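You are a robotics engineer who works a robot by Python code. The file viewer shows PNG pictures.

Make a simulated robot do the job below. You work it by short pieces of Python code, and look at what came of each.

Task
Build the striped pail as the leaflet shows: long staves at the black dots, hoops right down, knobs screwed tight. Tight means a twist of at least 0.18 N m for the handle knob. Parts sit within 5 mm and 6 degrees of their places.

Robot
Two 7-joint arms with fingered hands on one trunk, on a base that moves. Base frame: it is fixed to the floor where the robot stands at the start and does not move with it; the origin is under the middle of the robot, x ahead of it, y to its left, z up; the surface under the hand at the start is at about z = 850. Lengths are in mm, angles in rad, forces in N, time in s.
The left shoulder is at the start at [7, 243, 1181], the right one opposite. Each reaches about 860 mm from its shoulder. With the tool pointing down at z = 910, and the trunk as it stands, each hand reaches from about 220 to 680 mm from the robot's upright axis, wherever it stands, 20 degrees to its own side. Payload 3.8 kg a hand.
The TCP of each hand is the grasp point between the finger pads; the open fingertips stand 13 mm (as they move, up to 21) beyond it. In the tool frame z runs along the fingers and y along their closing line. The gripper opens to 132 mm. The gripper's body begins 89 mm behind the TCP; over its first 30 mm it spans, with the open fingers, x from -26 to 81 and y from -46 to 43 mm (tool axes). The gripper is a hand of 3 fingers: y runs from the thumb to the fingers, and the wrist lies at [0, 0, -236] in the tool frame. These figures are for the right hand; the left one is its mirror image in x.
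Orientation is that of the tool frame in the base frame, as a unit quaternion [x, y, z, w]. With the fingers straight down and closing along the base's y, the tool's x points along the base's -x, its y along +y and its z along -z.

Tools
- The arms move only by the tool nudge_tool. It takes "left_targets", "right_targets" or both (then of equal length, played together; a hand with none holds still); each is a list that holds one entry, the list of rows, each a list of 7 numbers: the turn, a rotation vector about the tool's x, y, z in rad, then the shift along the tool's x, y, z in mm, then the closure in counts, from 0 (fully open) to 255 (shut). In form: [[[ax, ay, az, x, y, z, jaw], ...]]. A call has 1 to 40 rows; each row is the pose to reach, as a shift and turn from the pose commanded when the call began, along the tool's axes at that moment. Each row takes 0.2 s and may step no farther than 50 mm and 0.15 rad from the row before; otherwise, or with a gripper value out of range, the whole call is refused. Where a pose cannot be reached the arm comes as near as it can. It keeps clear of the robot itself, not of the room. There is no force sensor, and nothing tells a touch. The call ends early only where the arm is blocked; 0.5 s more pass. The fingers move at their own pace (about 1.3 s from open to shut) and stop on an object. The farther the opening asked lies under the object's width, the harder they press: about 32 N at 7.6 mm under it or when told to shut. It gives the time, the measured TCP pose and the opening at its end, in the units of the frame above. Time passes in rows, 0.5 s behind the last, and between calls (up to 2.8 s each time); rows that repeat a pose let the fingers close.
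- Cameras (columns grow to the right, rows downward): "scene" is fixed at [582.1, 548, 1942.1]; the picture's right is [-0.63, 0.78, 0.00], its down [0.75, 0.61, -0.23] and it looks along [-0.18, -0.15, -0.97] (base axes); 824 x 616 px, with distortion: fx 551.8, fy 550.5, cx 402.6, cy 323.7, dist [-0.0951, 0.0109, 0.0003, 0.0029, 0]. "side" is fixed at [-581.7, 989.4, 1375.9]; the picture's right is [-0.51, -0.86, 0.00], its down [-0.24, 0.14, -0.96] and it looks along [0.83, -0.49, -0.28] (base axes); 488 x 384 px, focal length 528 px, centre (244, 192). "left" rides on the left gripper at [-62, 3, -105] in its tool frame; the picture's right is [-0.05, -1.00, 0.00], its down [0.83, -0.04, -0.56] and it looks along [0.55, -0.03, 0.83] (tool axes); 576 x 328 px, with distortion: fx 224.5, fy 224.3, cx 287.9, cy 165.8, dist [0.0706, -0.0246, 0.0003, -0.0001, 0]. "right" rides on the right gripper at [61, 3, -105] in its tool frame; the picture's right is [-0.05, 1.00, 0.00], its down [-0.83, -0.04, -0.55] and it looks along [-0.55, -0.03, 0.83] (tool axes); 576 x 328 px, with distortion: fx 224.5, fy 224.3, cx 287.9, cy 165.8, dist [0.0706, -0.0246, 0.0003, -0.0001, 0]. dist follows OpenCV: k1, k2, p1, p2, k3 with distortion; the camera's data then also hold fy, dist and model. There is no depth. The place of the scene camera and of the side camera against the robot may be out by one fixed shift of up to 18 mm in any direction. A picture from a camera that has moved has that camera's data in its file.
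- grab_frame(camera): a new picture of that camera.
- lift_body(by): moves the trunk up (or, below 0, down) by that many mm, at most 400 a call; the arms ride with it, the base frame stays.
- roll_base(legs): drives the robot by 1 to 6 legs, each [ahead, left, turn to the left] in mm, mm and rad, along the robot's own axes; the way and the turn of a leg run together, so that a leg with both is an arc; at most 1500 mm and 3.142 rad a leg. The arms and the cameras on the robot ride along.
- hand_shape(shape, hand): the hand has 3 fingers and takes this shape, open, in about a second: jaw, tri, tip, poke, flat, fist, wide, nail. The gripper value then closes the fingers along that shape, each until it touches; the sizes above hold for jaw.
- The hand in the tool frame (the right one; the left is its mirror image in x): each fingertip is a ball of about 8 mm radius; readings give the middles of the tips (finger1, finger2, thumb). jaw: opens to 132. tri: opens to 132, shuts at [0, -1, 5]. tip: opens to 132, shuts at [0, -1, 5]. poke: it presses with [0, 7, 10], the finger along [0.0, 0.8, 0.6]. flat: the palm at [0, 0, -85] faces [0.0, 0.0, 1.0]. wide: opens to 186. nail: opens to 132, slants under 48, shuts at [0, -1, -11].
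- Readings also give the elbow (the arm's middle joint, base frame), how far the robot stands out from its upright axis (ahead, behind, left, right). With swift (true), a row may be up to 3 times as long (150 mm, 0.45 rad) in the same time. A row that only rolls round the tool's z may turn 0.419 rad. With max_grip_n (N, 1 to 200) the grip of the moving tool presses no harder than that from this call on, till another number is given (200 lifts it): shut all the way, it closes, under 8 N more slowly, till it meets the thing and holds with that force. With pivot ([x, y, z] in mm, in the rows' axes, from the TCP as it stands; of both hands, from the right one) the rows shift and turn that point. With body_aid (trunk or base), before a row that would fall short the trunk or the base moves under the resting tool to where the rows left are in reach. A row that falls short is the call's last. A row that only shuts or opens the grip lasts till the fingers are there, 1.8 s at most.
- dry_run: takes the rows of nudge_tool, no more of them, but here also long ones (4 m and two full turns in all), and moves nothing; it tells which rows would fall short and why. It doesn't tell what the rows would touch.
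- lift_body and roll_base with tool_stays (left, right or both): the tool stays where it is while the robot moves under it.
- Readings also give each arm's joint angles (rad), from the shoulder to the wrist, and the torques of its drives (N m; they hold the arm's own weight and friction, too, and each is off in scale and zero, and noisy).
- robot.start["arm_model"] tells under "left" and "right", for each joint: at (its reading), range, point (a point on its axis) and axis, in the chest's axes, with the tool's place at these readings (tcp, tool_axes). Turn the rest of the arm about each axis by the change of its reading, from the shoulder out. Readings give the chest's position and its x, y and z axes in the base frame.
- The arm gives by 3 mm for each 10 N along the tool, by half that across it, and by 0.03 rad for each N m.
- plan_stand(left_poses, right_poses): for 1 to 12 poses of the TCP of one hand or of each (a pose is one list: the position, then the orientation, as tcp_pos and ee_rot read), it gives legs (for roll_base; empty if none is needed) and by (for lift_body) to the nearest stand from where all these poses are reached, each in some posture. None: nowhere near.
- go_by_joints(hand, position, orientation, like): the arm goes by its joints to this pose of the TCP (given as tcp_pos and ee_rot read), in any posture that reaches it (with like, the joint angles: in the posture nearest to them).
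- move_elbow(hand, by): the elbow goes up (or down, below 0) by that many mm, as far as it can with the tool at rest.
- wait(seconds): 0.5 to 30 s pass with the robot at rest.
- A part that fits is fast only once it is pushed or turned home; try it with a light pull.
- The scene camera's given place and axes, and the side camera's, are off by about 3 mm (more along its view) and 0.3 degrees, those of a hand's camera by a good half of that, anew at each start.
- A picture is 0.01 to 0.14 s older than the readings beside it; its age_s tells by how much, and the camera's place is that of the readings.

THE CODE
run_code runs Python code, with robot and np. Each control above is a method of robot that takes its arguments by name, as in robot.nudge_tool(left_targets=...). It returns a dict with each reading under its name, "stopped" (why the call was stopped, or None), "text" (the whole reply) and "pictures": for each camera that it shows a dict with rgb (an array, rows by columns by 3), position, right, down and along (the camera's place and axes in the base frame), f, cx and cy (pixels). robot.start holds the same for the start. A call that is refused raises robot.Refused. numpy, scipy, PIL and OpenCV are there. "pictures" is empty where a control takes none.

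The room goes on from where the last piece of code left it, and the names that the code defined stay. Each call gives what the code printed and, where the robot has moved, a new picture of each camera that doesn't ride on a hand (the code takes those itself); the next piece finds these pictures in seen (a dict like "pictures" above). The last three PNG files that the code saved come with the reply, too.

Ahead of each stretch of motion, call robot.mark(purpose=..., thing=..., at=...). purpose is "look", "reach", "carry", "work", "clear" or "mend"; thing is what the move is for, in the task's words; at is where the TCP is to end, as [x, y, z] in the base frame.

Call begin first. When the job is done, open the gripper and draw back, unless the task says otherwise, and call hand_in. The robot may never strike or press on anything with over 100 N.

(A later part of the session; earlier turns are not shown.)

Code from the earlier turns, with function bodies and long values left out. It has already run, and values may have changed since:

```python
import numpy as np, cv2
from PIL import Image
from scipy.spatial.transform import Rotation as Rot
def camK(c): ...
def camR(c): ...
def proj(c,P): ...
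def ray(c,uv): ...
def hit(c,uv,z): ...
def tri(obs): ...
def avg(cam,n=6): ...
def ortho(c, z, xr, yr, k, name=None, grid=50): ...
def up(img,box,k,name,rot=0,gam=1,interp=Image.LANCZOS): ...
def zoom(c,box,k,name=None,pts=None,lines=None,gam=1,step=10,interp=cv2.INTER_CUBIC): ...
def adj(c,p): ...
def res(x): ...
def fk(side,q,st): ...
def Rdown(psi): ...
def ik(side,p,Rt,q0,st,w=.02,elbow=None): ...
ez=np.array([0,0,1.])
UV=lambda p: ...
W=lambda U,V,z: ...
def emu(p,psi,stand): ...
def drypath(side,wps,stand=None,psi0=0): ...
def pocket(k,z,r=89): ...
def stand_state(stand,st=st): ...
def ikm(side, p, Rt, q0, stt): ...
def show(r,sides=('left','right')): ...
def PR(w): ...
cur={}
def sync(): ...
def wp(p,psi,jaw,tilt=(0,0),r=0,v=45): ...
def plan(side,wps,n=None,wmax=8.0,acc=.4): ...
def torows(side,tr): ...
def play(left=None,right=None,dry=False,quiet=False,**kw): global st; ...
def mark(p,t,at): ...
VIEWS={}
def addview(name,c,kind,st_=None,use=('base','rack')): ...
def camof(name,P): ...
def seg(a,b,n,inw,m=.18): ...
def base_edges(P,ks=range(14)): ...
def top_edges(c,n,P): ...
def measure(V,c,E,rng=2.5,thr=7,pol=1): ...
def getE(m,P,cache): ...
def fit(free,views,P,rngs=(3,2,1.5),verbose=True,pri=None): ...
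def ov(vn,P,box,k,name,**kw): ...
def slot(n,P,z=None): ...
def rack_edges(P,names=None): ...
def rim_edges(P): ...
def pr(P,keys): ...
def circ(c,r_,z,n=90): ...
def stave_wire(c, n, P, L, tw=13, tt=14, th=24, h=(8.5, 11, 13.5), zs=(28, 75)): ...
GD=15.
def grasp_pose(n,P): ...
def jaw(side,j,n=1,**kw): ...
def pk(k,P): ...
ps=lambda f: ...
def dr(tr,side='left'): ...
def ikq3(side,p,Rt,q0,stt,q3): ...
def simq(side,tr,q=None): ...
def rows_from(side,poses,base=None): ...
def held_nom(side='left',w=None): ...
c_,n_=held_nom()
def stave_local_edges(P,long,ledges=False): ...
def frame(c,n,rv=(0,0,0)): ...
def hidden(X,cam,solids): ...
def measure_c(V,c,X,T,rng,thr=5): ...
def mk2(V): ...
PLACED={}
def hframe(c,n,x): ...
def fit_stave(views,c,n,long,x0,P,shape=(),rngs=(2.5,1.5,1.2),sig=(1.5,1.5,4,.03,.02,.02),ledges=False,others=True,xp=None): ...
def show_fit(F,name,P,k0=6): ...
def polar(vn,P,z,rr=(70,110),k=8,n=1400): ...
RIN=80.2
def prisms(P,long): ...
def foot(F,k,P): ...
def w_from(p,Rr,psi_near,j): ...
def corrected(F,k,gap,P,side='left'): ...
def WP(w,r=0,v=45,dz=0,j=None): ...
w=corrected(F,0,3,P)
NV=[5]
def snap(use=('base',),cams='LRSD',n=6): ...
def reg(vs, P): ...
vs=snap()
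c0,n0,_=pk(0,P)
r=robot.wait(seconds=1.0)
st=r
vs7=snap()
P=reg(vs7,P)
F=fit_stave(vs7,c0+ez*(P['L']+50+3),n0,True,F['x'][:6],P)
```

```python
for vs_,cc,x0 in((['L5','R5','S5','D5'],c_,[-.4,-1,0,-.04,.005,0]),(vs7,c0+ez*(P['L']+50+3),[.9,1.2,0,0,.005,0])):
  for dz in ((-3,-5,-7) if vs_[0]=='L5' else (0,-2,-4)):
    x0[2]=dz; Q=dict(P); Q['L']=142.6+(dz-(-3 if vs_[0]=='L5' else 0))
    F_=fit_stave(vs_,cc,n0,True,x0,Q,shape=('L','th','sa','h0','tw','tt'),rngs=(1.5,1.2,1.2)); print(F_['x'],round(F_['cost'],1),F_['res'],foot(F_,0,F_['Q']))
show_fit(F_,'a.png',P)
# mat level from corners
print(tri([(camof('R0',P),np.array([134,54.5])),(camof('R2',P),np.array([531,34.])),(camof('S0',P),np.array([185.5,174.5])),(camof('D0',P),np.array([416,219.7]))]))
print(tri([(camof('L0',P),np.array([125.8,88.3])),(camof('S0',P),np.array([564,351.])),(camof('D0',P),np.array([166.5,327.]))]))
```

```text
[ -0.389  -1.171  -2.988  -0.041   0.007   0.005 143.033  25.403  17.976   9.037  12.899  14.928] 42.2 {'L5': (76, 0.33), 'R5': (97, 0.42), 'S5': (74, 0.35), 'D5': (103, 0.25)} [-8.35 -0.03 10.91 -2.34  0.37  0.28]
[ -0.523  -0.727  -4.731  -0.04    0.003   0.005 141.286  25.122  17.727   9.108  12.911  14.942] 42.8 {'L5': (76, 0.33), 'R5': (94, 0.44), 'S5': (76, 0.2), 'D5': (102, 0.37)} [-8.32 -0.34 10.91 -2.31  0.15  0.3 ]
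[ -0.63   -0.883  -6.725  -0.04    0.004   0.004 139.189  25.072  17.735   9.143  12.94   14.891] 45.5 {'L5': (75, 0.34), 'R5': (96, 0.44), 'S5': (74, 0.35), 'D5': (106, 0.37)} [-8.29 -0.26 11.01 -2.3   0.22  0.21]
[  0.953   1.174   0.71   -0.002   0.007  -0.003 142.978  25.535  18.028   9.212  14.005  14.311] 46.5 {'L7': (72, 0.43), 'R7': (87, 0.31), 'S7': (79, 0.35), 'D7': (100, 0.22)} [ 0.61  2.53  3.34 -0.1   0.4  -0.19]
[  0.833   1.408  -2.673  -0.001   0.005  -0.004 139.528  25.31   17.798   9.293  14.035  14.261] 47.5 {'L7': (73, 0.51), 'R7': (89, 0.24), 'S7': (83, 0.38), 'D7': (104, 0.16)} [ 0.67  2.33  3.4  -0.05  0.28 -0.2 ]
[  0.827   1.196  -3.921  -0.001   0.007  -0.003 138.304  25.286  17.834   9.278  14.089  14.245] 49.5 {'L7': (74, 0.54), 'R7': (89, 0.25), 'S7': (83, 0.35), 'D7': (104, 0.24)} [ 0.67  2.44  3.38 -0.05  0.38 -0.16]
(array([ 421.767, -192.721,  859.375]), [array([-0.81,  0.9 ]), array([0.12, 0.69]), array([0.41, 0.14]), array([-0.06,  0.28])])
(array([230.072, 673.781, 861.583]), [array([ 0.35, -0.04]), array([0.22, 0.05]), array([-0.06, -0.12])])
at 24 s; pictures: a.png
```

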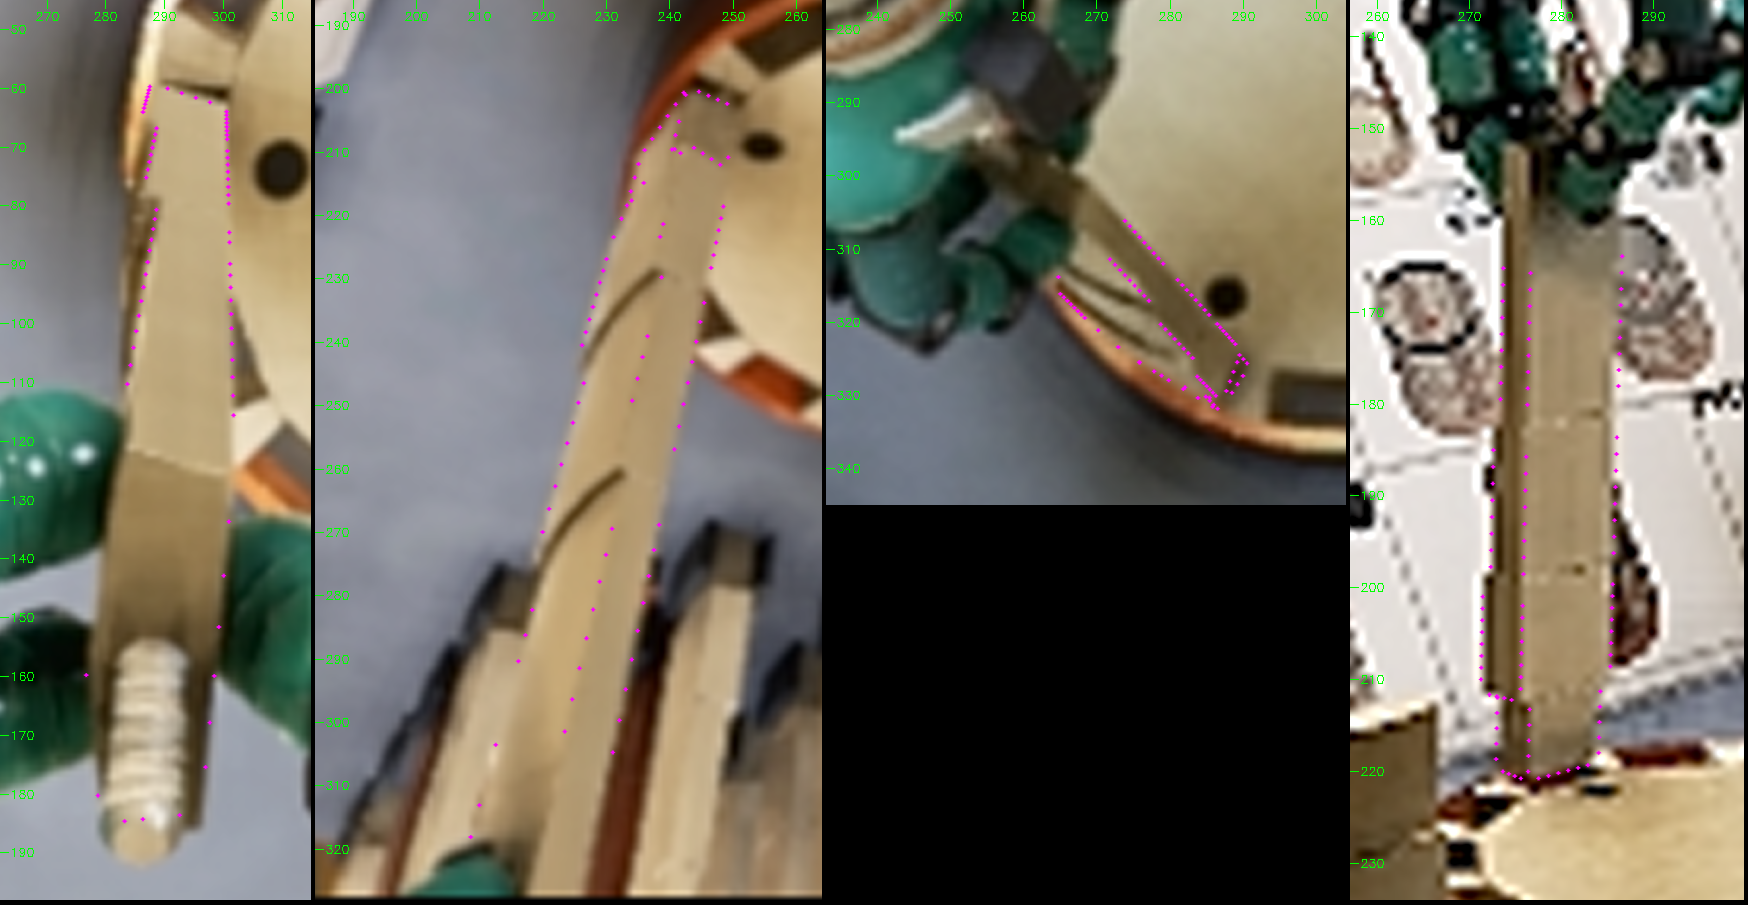

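```python
P.update(L=140.5,th=25.2,z1=31.,z2=77.5,h0=9.,tw=13.5,tt=14.3)
t0=np.array([-n0[1],n0[0],0])
w=cur['left'].copy(); w[:3]+=-.45*n0-1.7*t0
tr=np.array([WP(w,dz=d)['w'] for d in(-.5,-2,-5,-9)])
r=play(left=tr); print(r['left_joint torques'])
vs=snap(); P=reg(vs,P)
F=fit_stave(vs,c0+ez*(P['L']+50-5.6),n0,True,np.zeros(6),P); print(F['x'],F['res'],foot(F,0,P)); show_fit(F,'a.png',P)
```

```text
4 rows
t 25.1 stopped None base [8.5, 109.7, 0.262] chest [-10.5, 106.3, 1184.6]
left UV [ 573.4   90.1 1068.6] err [ 0.2  1.1 -0.5] rot [0.23 0.14 0.2 ] open 9.4 elbow [ 357.   302.3 1291.6] q [1.984, 0.344, -1.501, 0.881, -1.232, 1.555, -2.335]
[17.72, 7.43, 4.17, -2.18, -0.17, -0.23, -0.04]
[ 0.386 -0.239  0.701 -0.004 -0.     0.004] {'L8': (74, 0.43), 'R8': (81, 0.5), 'S8': (80, 0.53), 'D8': (100, 0.35)} [-0.33 -0.29 -4.9  -0.21 -0.02  0.24]
at 25 s; pictures: scene, side, a.png
```

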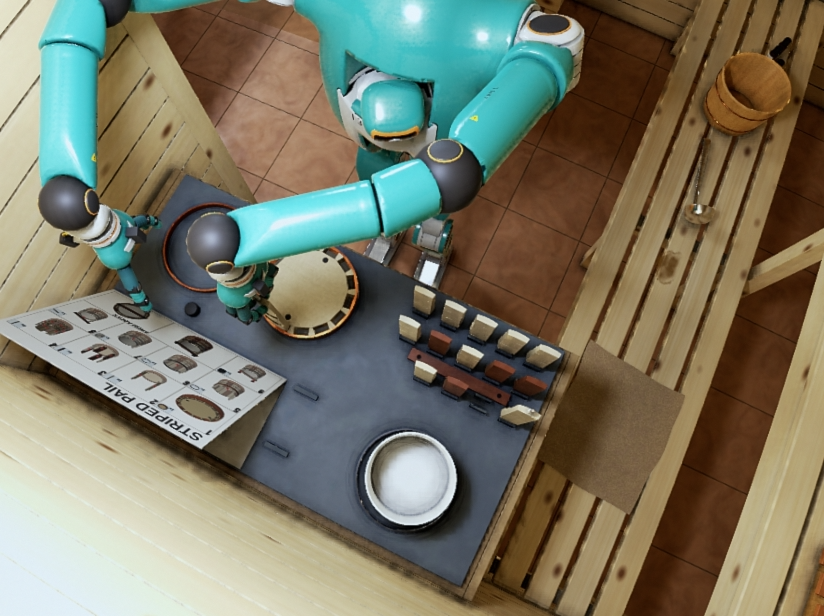

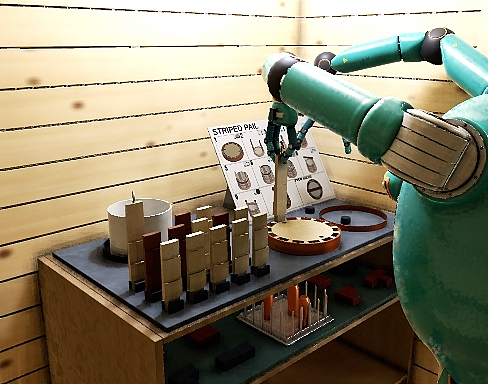

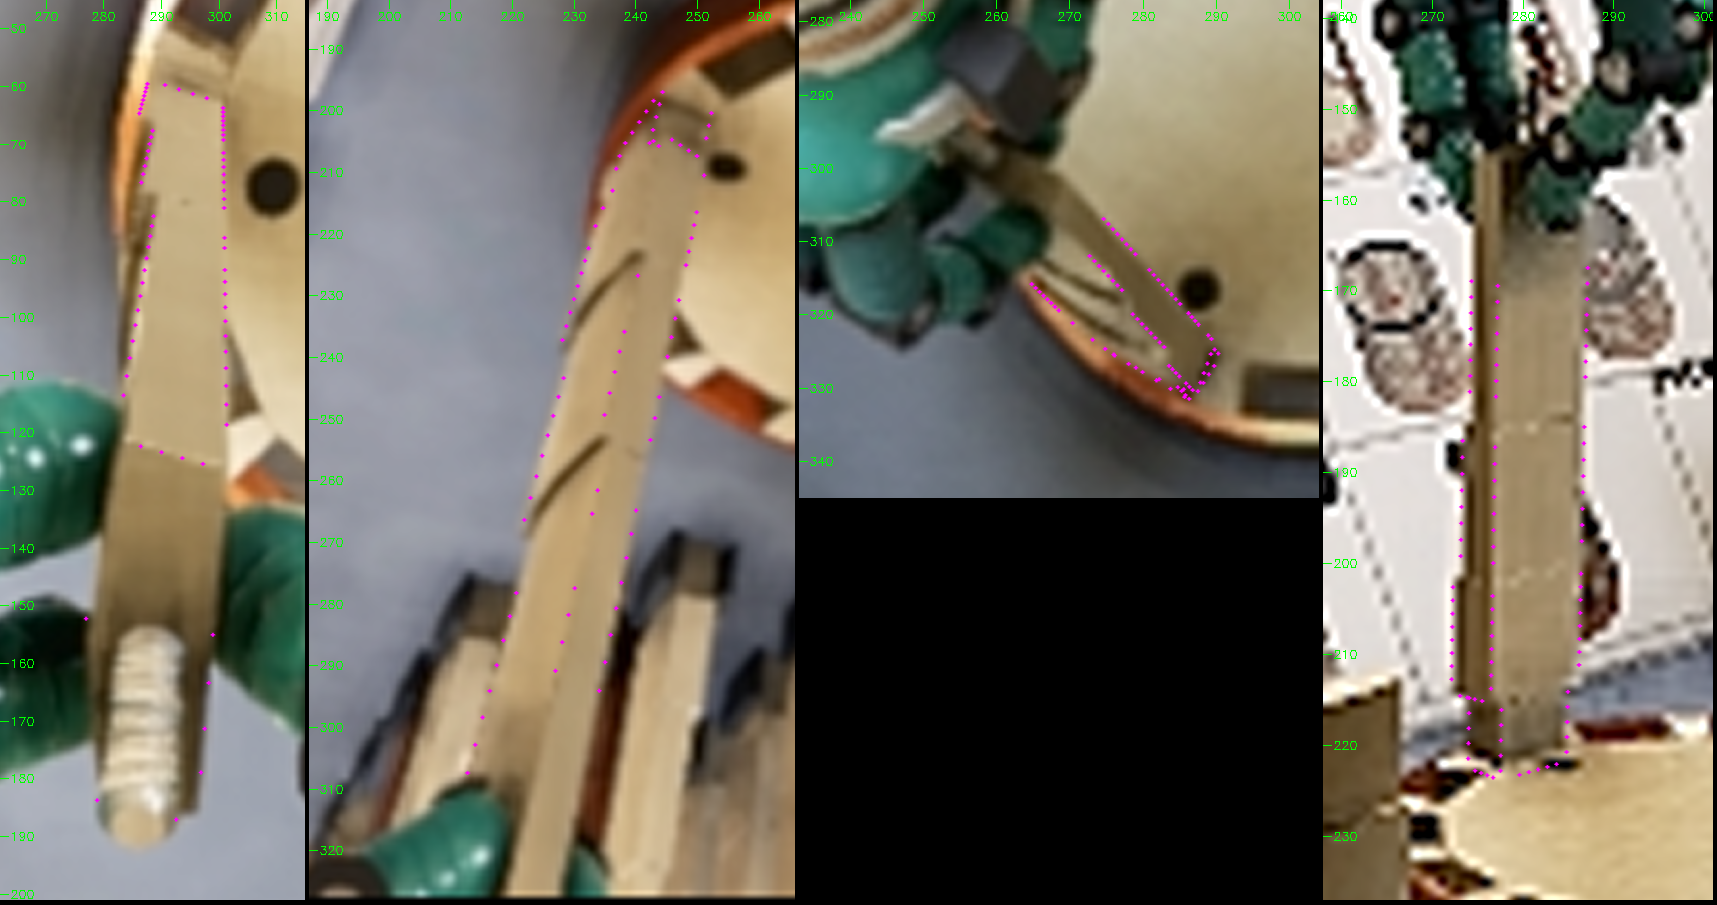

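```python
r=play(left=plan('left',[WP(cur['left'],dz=-22,v=9)])); print(r['left_joint torques'],r['left_fingertips'])
vs=snap(); P=reg(vs,P)
F=fit_stave(vs,c0+ez*(P['L']+50-25),n0,True,np.zeros(6),P); print(F['x'],F['res'],foot(F,0,P)); show_fit(F,'a.png',P)
```

```text
5 rows
t 26.5 stopped None base [8.5, 109.7, 0.262] chest [-11.2, 107.6, 1183.9]
left UV [ 573.7   90.1 1048.8] err [0.5 1.2 1.7] rot [ 0.16 -0.11  0.36] open 9.6 elbow [ 359.6  304.8 1282. ] q [1.955, 0.342, -1.511, 0.909, -1.25, 1.52, -2.318]
[14.83, 4.85, 2.69, -1.92, 0.02, -0.17, -0.12] [[-11.5, 9.1, 4.3], [12.1, 9.5, 4.0], [-0.5, -11.6, 2.8]]
[ 0.282 -1.567  2.956 -0.004  0.005  0.004] {'L9': (73, 0.56), 'R9': (77, 0.46), 'S9': (81, 0.53), 'D9': (92, 0.26)} [ -0.44  -0.52 -22.04  -0.22   0.31   0.25]
at 26 s; pictures: scene, side, a.png
```

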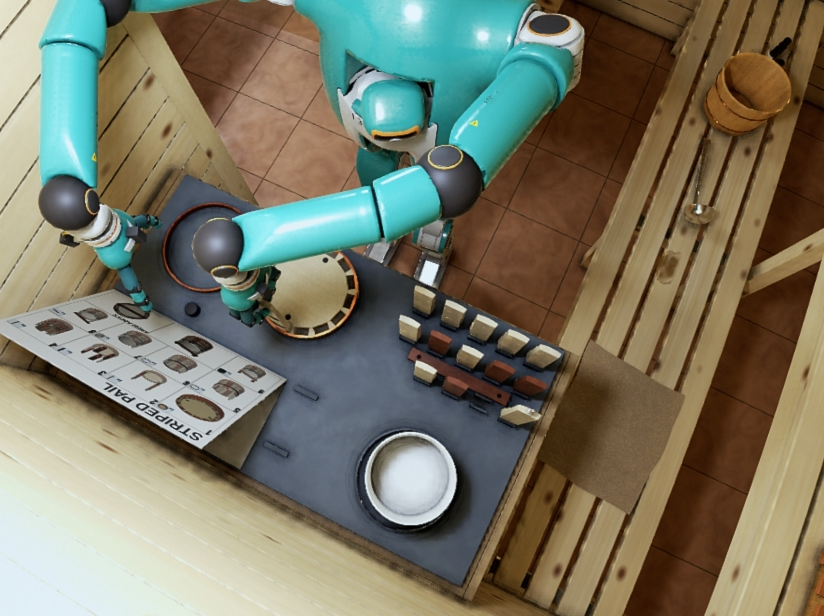

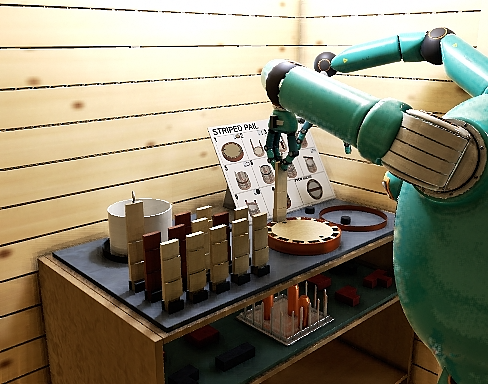

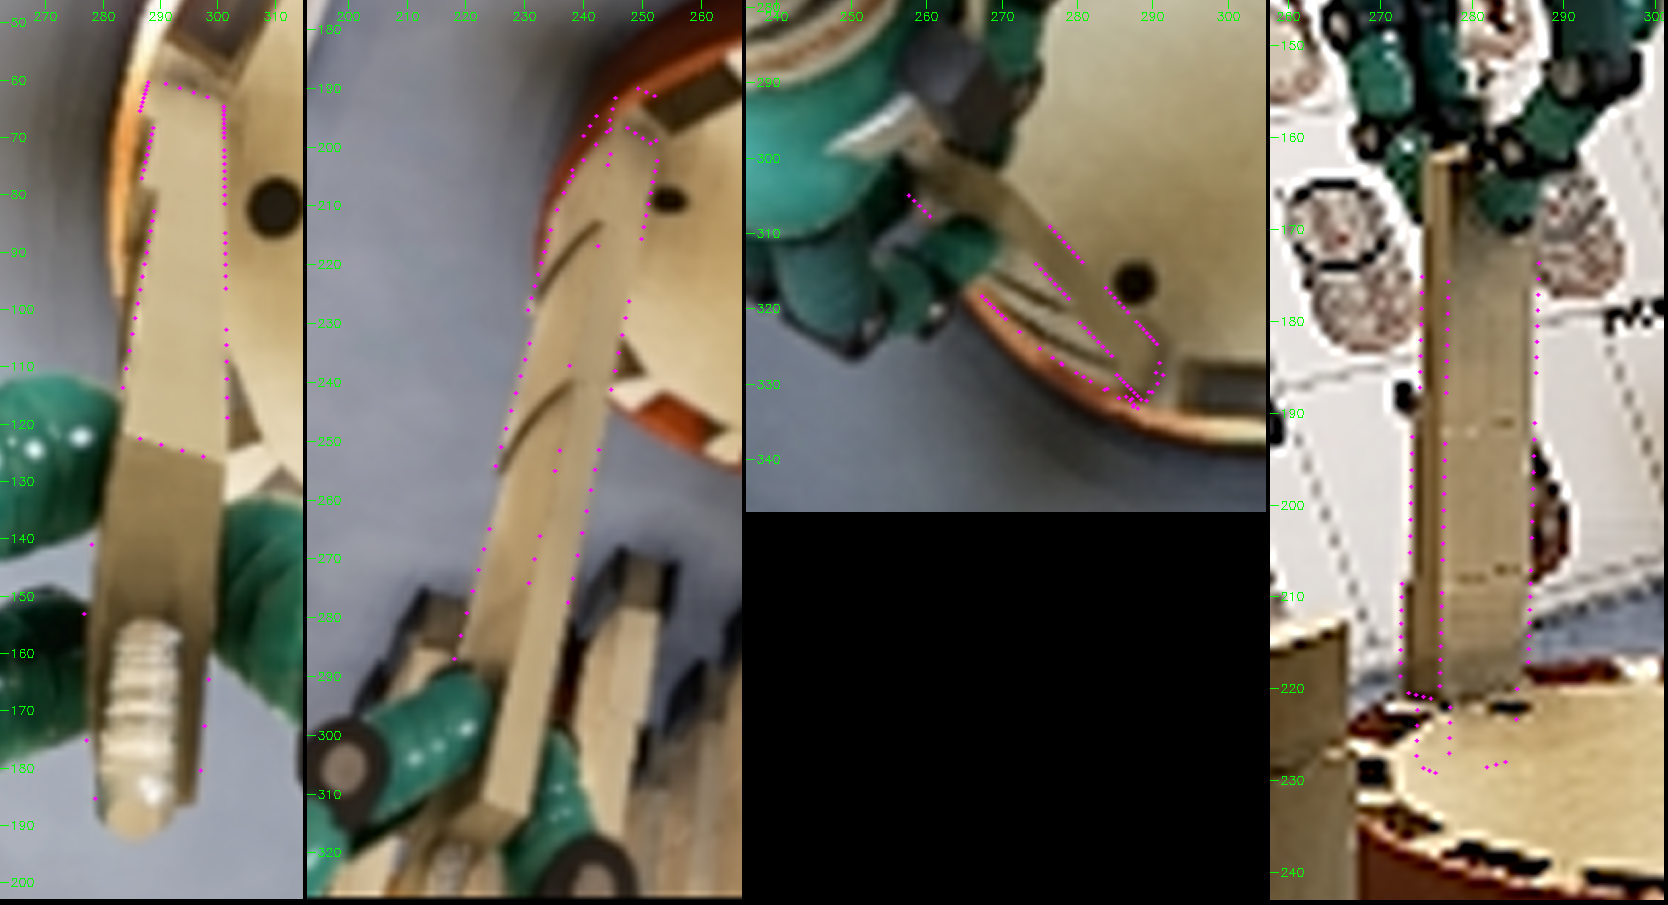

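```python
for vn in ('L7','L8','L9'): print(vn,camof(vn,P)['position'])
for vn,k,rf in(('R1',10,86.7),('R1',11,84.5),('R1',0,83.5),('R1',1,86),('R0',4,83.5),('R0',5,87.3),('L5',6,84.7),('L5',7,87.8)):
    c=camof(vn,P); c0_,n_k,_=pk(k,P); B=np.array([P['bx'],P['by'],P['bz']]); X=B+n_k*rf; d=X-c['position']; s=(95-rf)/(d@n_k); print(vn,k,(d*s)[2].round(1))
def floor_wire(k,dep):
    c0_,n_k,_=pk(k,P); t=np.array([-n_k[1],n_k[0],0]); B=np.array([P['bx'],P['by'],P['bz']-dep])
    return [B+n_k*a+t*b for a,b in((79.4,-14.8),(95,-14.8),(95,14.8),(79.4,14.8),(79.4,-14.8))]
zoom(camof('L5',P),(400,0,460,110),9,'a.png',lines=[floor_wire(k,24) for k in range(14)])
zoom(camof('D9',P),(262,205,300,235),20,'b.png',gam=1.2)
```

```text
L7 [ 547.44   154.772 1184.829]
L8 [ 547.276  152.787 1176.358]
L9 [ 547.142  152.485 1157.017]
R1 10 -21.4
R1 11 -21.4
R1 0 -24.8
R1 1 -25.5
R0 4 -23.3
R0 5 -23.0
L5 6 -16.1
L5 7 -12.2
at 26 s; pictures: a.png, b.png
```

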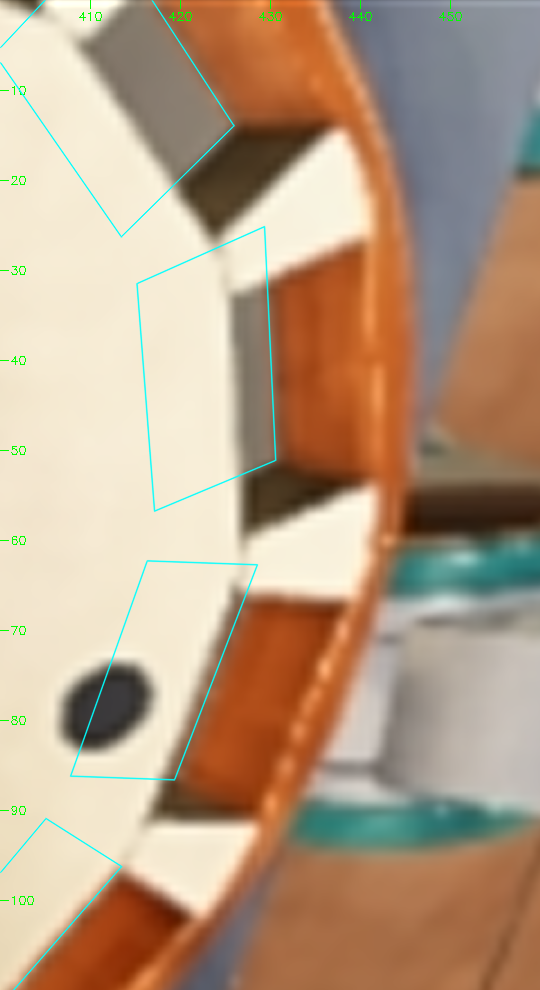

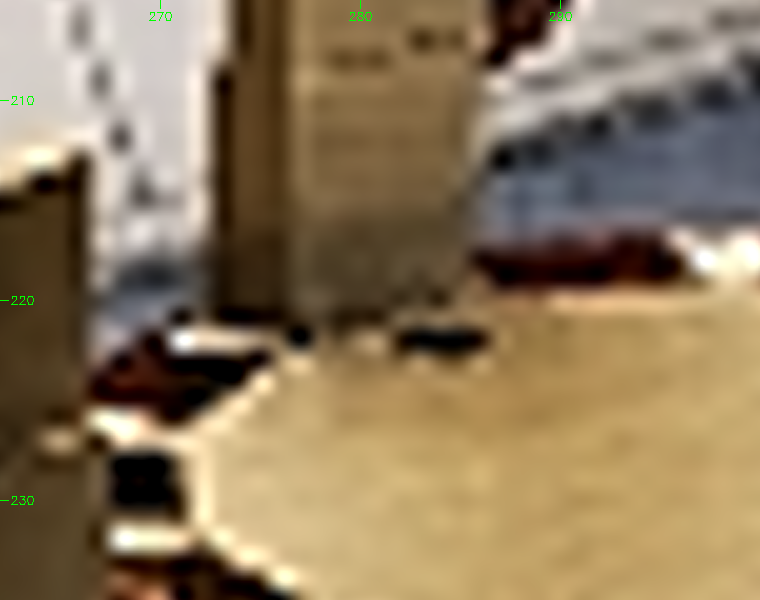

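```python
mark('work','long stave',cur['left'])
r=play(left=plan('left',[WP(cur['left'],dz=5.5,v=4)])); print(r['left_joint torques'])
vs=snap(); P=reg(vs,P); print(camof(vs[0],P)['position'])
F=fit_stave(vs,c0+ez*(P['L']+50-22),n0,True,np.zeros(6),P); print(F['x'],F['res'],foot(F,0,P))
ims=[zoom(VIEWS[n]['c'],(262,40,330,205),6,None) for n in('L9',vs[0])]+[zoom(VIEWS[n]['c'],(220,163,288,328),6,None) for n in('R9',vs[1])]
Image.fromarray(np.hstack(ims)).save('a.png')
Q=fit(['bx','by','bz','byaw','NOVIEW'],[vs[1],vs[2]],P,rngs=(1.5,1.2)); pr(Q,['bx','by','bz','byaw'])
```

```text
4 rows
t 27.6 stopped None base [8.5, 109.7, 0.262] chest [-10.2, 106.5, 1182.9]
left UV [ 573.2   90.1 1052.5] err [-0.   1.1 -0.1] rot [ 0.08 -0.03  0.2 ] open 9.5 elbow [ 356.9  306.8 1284.1] q [1.958, 0.346, -1.508, 0.908, -1.246, 1.527, -2.321]
[17.83, 6.22, 4.06, -2.4, -0.09, -0.1, -0.07]
[ 547.846  153.08  1159.448]
[ 0.885 -0.487  1.116 -0.009  0.001  0.004] {'L10': (77, 0.77), 'R10': (85, 0.49), 'S10': (72, 0.47), 'D10': (93, 0.38)} [ -0.88  -0.21 -20.88  -0.53   0.08   0.22]
R10 base 130 med|d| 0.06
S10 base 69 med|d| 0.08
bx=454.46(0.10), by=200.42(0.09), bz=893.76(0.13), byaw=8.13(0.05)
at 28 s; pictures: scene, side, a.png
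```

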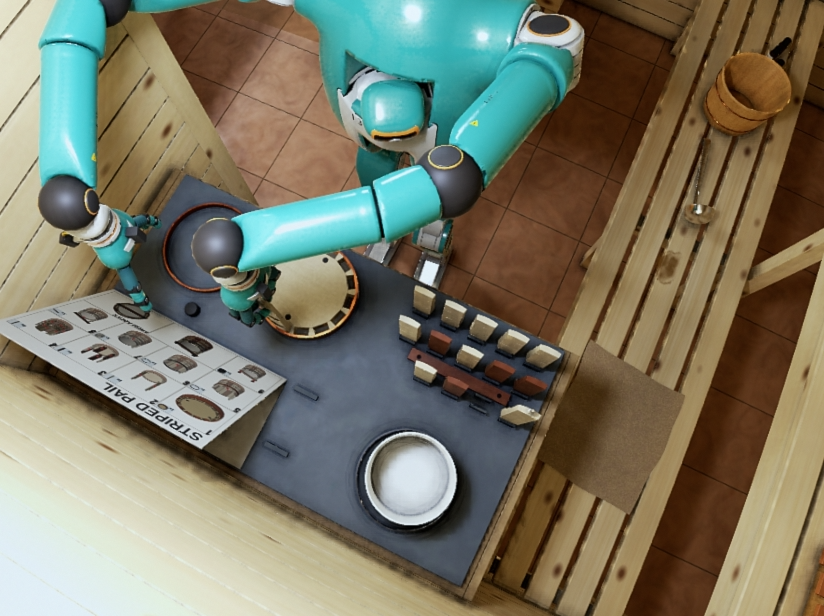

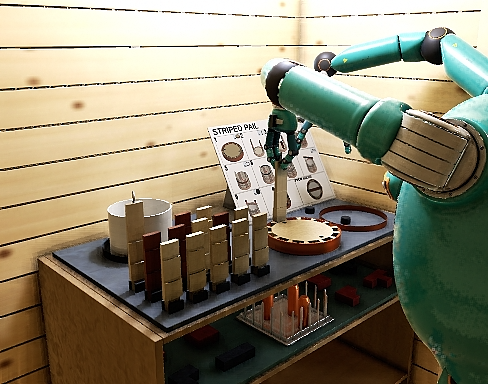

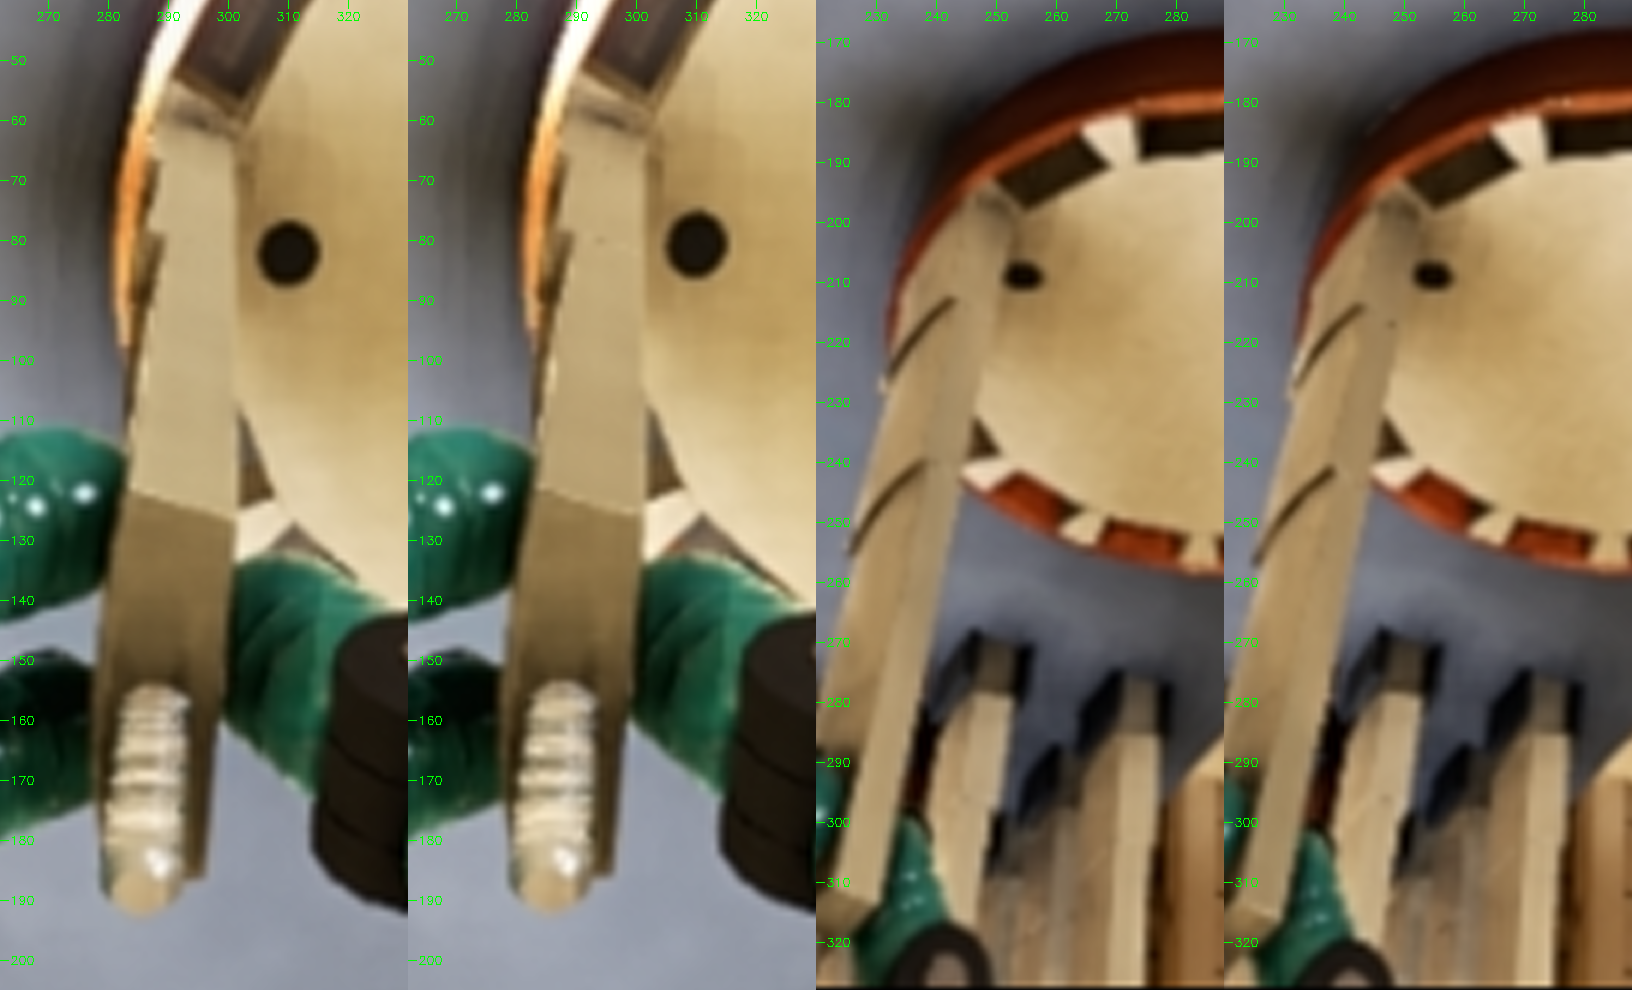

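```python
r=play(left=plan('left',[WP(cur['left'],dz=-11.5,v=6)])); print(r['left_joint torques'],r['left_fingertips'])
vs=snap(); P=reg(vs,P); print(camof(vs[0],P)['position'])
ims=[zoom(VIEWS[n]['c'],(262,40,330,205),6,None) for n in('L9',vs[0])]+[zoom(VIEWS[n]['c'],(220,163,288,328),6,None) for n in('R9',vs[1])]
Image.fromarray(np.hstack(ims)).save('a.png')
```

```text
5 rows
t 28.9 stopped None base [8.5, 109.7, 0.262] chest [-9.7, 106.0, 1183.7]
left UV [ 573.6   89.4 1049.2] err [0.6 0.5 8.1] rot [-0.15 -0.29  0.27] open 10.1 elbow [ 357.1  307.2 1280.2] q [1.95, 0.344, -1.51, 0.908, -1.253, 1.515, -2.321]
[9.89, 2.82, -0.03, -0.92, -0.04, -0.07, -0.11] [[-11.5, 9.1, 4.3], [12.1, 9.5, 4.0], [1.0, -12.1, 2.8]]
[ 547.585  152.661 1156.244]
at 29 s; pictures: scene, side, a.png
```

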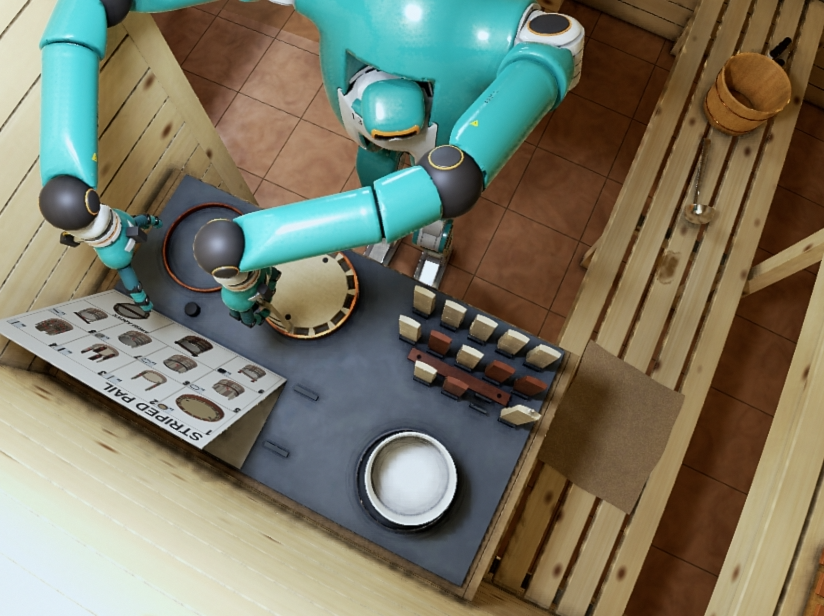

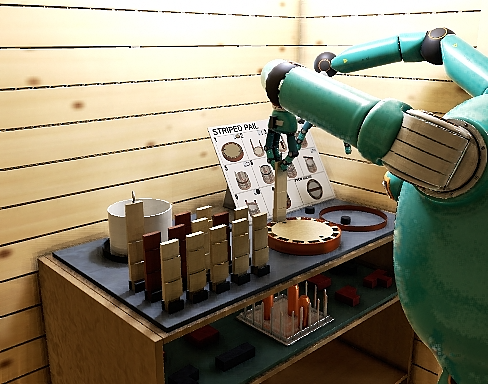

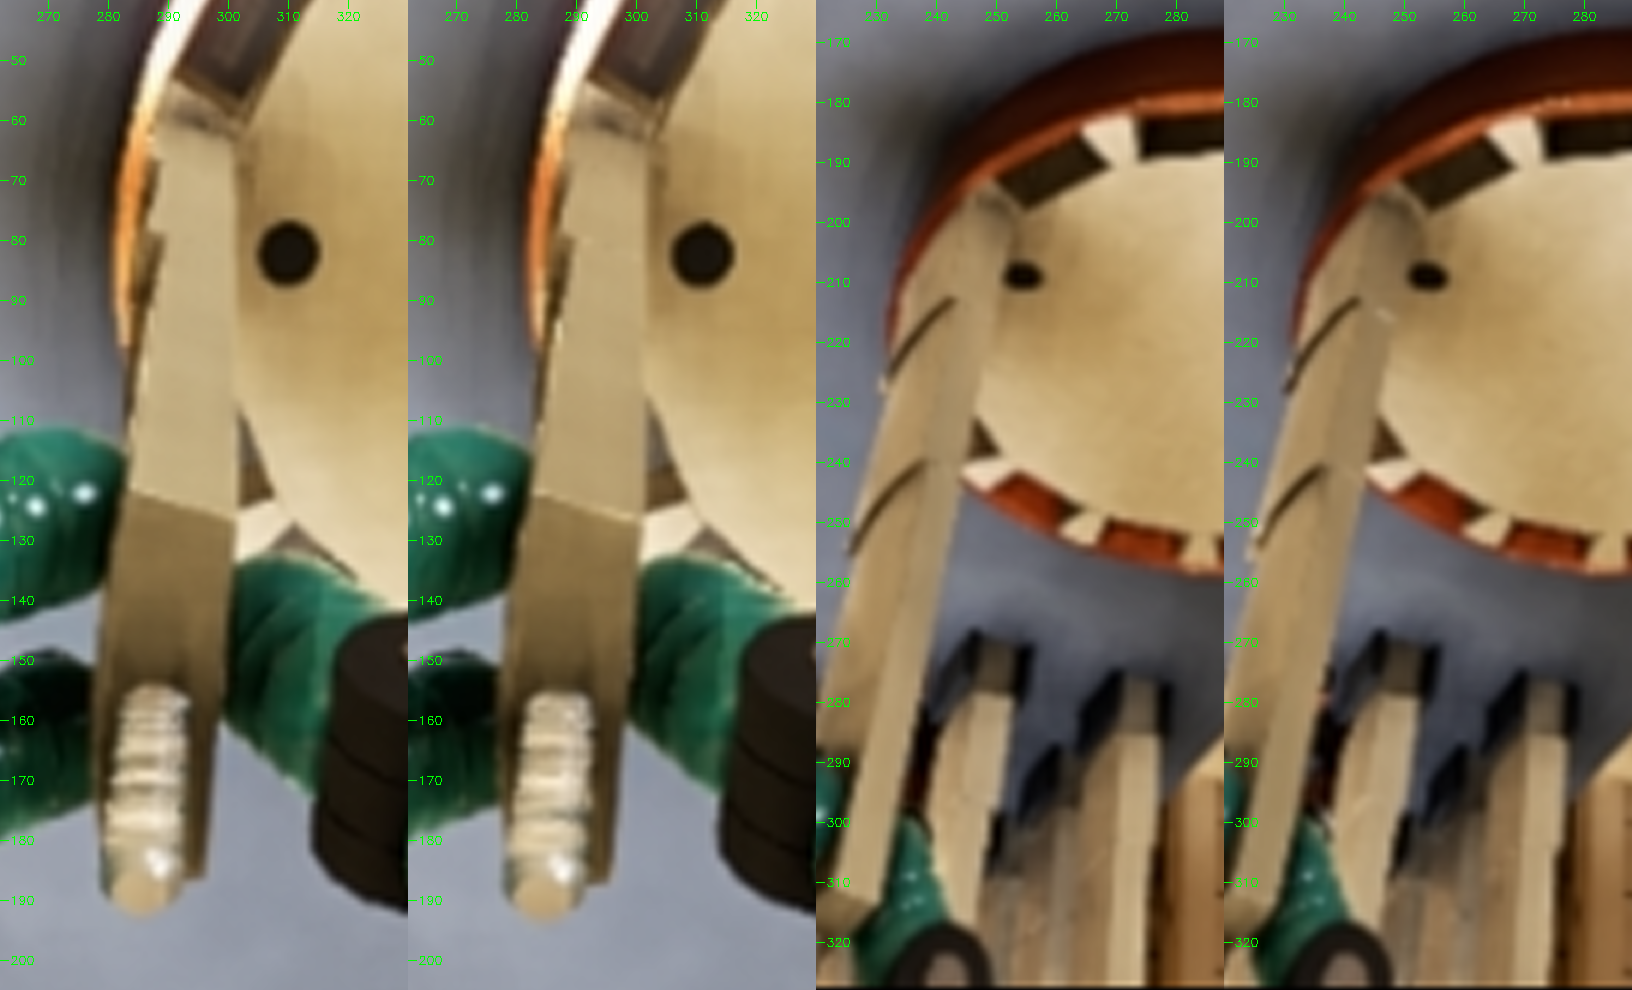

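```python
r=play(left=plan('left',[WP(cur['left'],dz=11.5,v=6)])); print(r['left_joint torques'],r['left_fingertips'])
vs=snap(); P=reg(vs,P); print(camof(vs[0],P)['position'])
ims=[zoom(VIEWS[n]['c'],(262,40,330,205),6,None) for n in('L9',vs[0])]+[zoom(VIEWS[n]['c'],(220,163,288,328),6,None) for n in('R9',vs[1])]
Image.fromarray(np.hstack(ims)).save('a.png')
```

```text
5 rows
t 30.9 stopped None base [8.5, 109.7, 0.262] chest [-10.3, 107.2, 1183.6]
left UV [ 573.6   88.8 1052.4] err [ 0.7 -0.1 -0.2] rot [-0.01  0.04  0.2 ] open 9.4 elbow [ 356.5  304.6 1285.6] q [1.958, 0.346, -1.506, 0.908, -1.25, 1.527, -2.321]
[17.35, 6.57, 3.99, -2.06, -0.18, -0.23, -0.04] [[-11.5, 9.1, 4.3], [12.1, 9.5, 4.0], [-0.1, -11.8, 2.3]]
[ 547.465  152.52  1159.458]
at 31 s; pictures: scene, side, a.png
```

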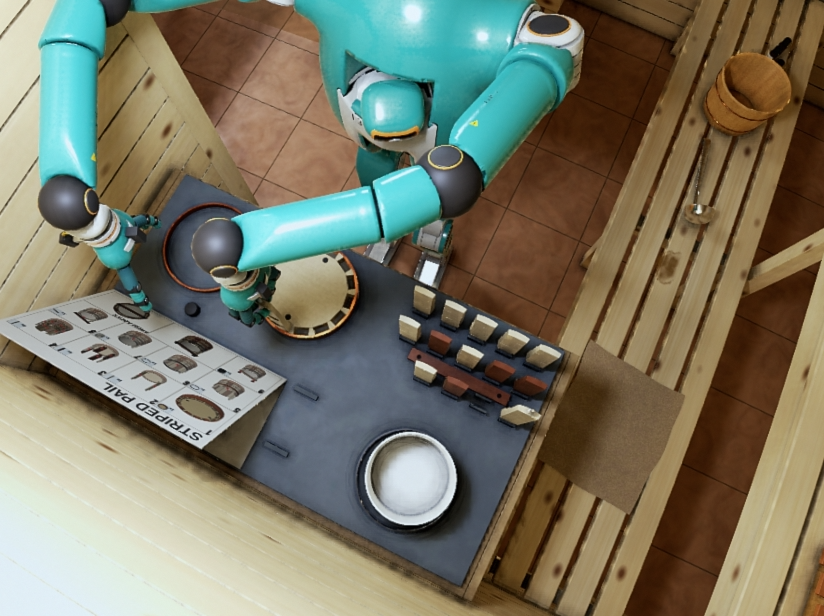

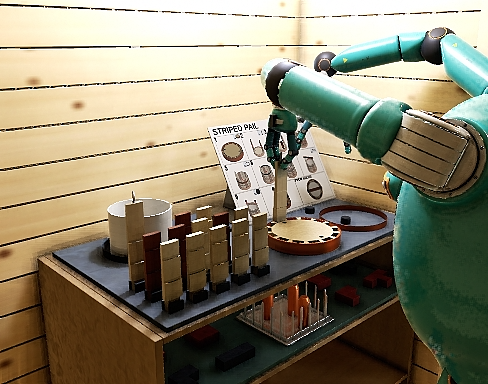

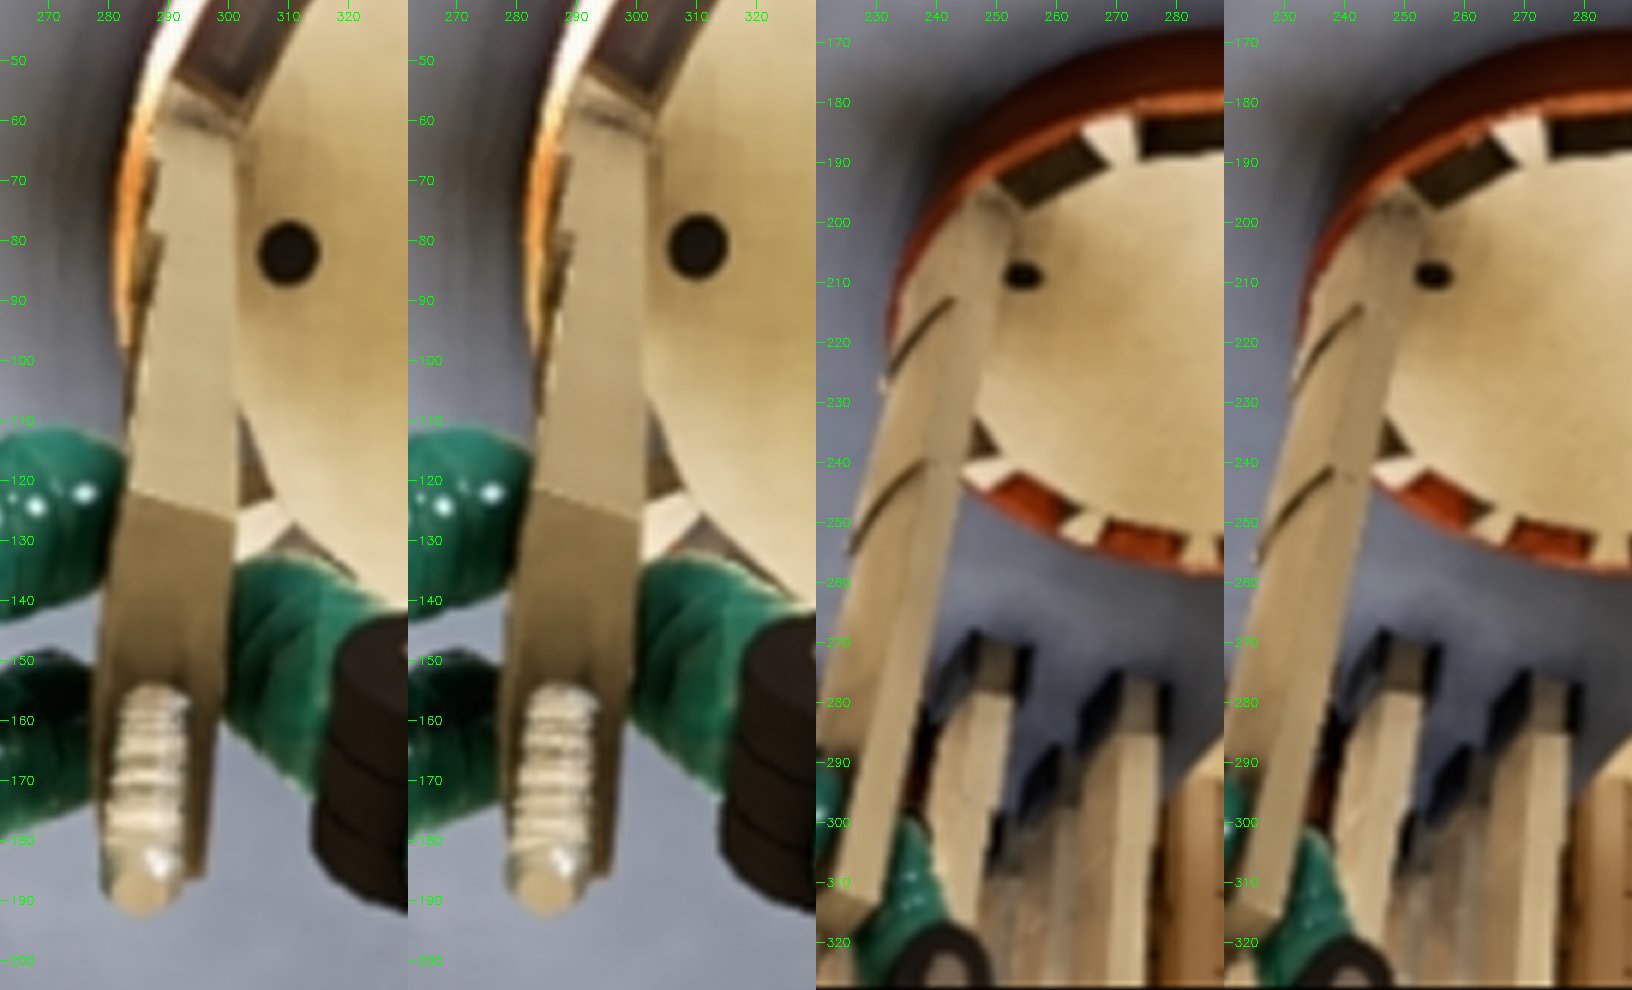

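```python
GR=6.2; ALPHA=2.6; OPEN=186
def hand_for(ctop,n,psi,gd=GD,j=255,alpha=None):
    rv=(ALPHA if alpha is None else alpha)*np.cross(n,ez); return np.r_[ctop+n*GR-ez*gd,psi,rv[:2],j]
def rack_hand(name,j=OPEN):
    a=np.radians(P['ryaw']); nr=-np.array([np.cos(a),np.sin(a),0]); return hand_for(slot(name,P),nr,P['ryaw']+90,j=j)
def mix(a,b,f,p): w=a+(b-a)*f; w[:3]=p; return w
def let_go(thing):
    mark('clear',thing,cur['left']); return jaw('left',OPEN,quiet=True)
def reach(name,zc,thing,zup=None):
    a=cur['left'].copy(); b=rack_hand(name); zup=zup or zc
    tr=plan('left',[WP(mix(a,b,0,[a[0],a[1],zup]),r=14,v=32),WP(mix(a,b,1,[b[0],b[1],zc]),r=14),WP(b,v=26)])
    t=dr(tr)
    if not t.startswith('every'): print(t); return False
    mark('reach',thing,b); play(left=tr); return True
mark('carry','long stave',cur['left'])
r=play(left=plan('left',[WP(cur['left'],dz=-3.2,v=4)]),quiet=True)
let_go('long stave')
ok=reach('LA',1122,'long stave')
c0,n0,_=pk(0,P); PLACED[0]=(frame(c0+ez*(P['L']+50-24),n0),prisms(P,True))
vs=snap(); P=reg(vs,P)
F=fit_stave(vs,c0+ez*(P['L']+50-24),n0,True,np.zeros(6),P,others=False); print(F['x'],F['res'],foot(F,0,P)); show_fit(F,'a.png',P)
zoom(camof(vs[0],P),(180,40,420,260),5,'b.png',step=20,pts=rack_edges(P,['LA','B1','B2'])[0]); print(st['left_fingertips'])
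```

```text
31 rows
t 40.2 stopped None base [8.5, 109.7, 0.262] chest [-10.8, 107.1, 1183.8]
left UV [ 542.7  559.7 1036.4] err [ 0.5  1.8 -0.8] rot [-0.06  0.16  0.05] open 35.1 elbow [ 254.2  561.2 1306.4] q [1.894, 1.222, -1.923, 1.117, -1.073, 1.457, 0.108]
[-0.633 -0.522  0.493  0.001 -0.002 -0.001] {'L13': (41, 0.58), 'R13': (84, 0.53), 'S13': (89, 0.52), 'D13': (86, 0.25)} [ -0.51  -0.89 -23.51   0.04  -0.11  -0.03]
[[-11.8, 26.1, 5.6], [11.9, 25.6, 4.6], [-0.2, -26.7, 4.7]]
at 40 s; pictures: scene, side, a.png, b.png
```

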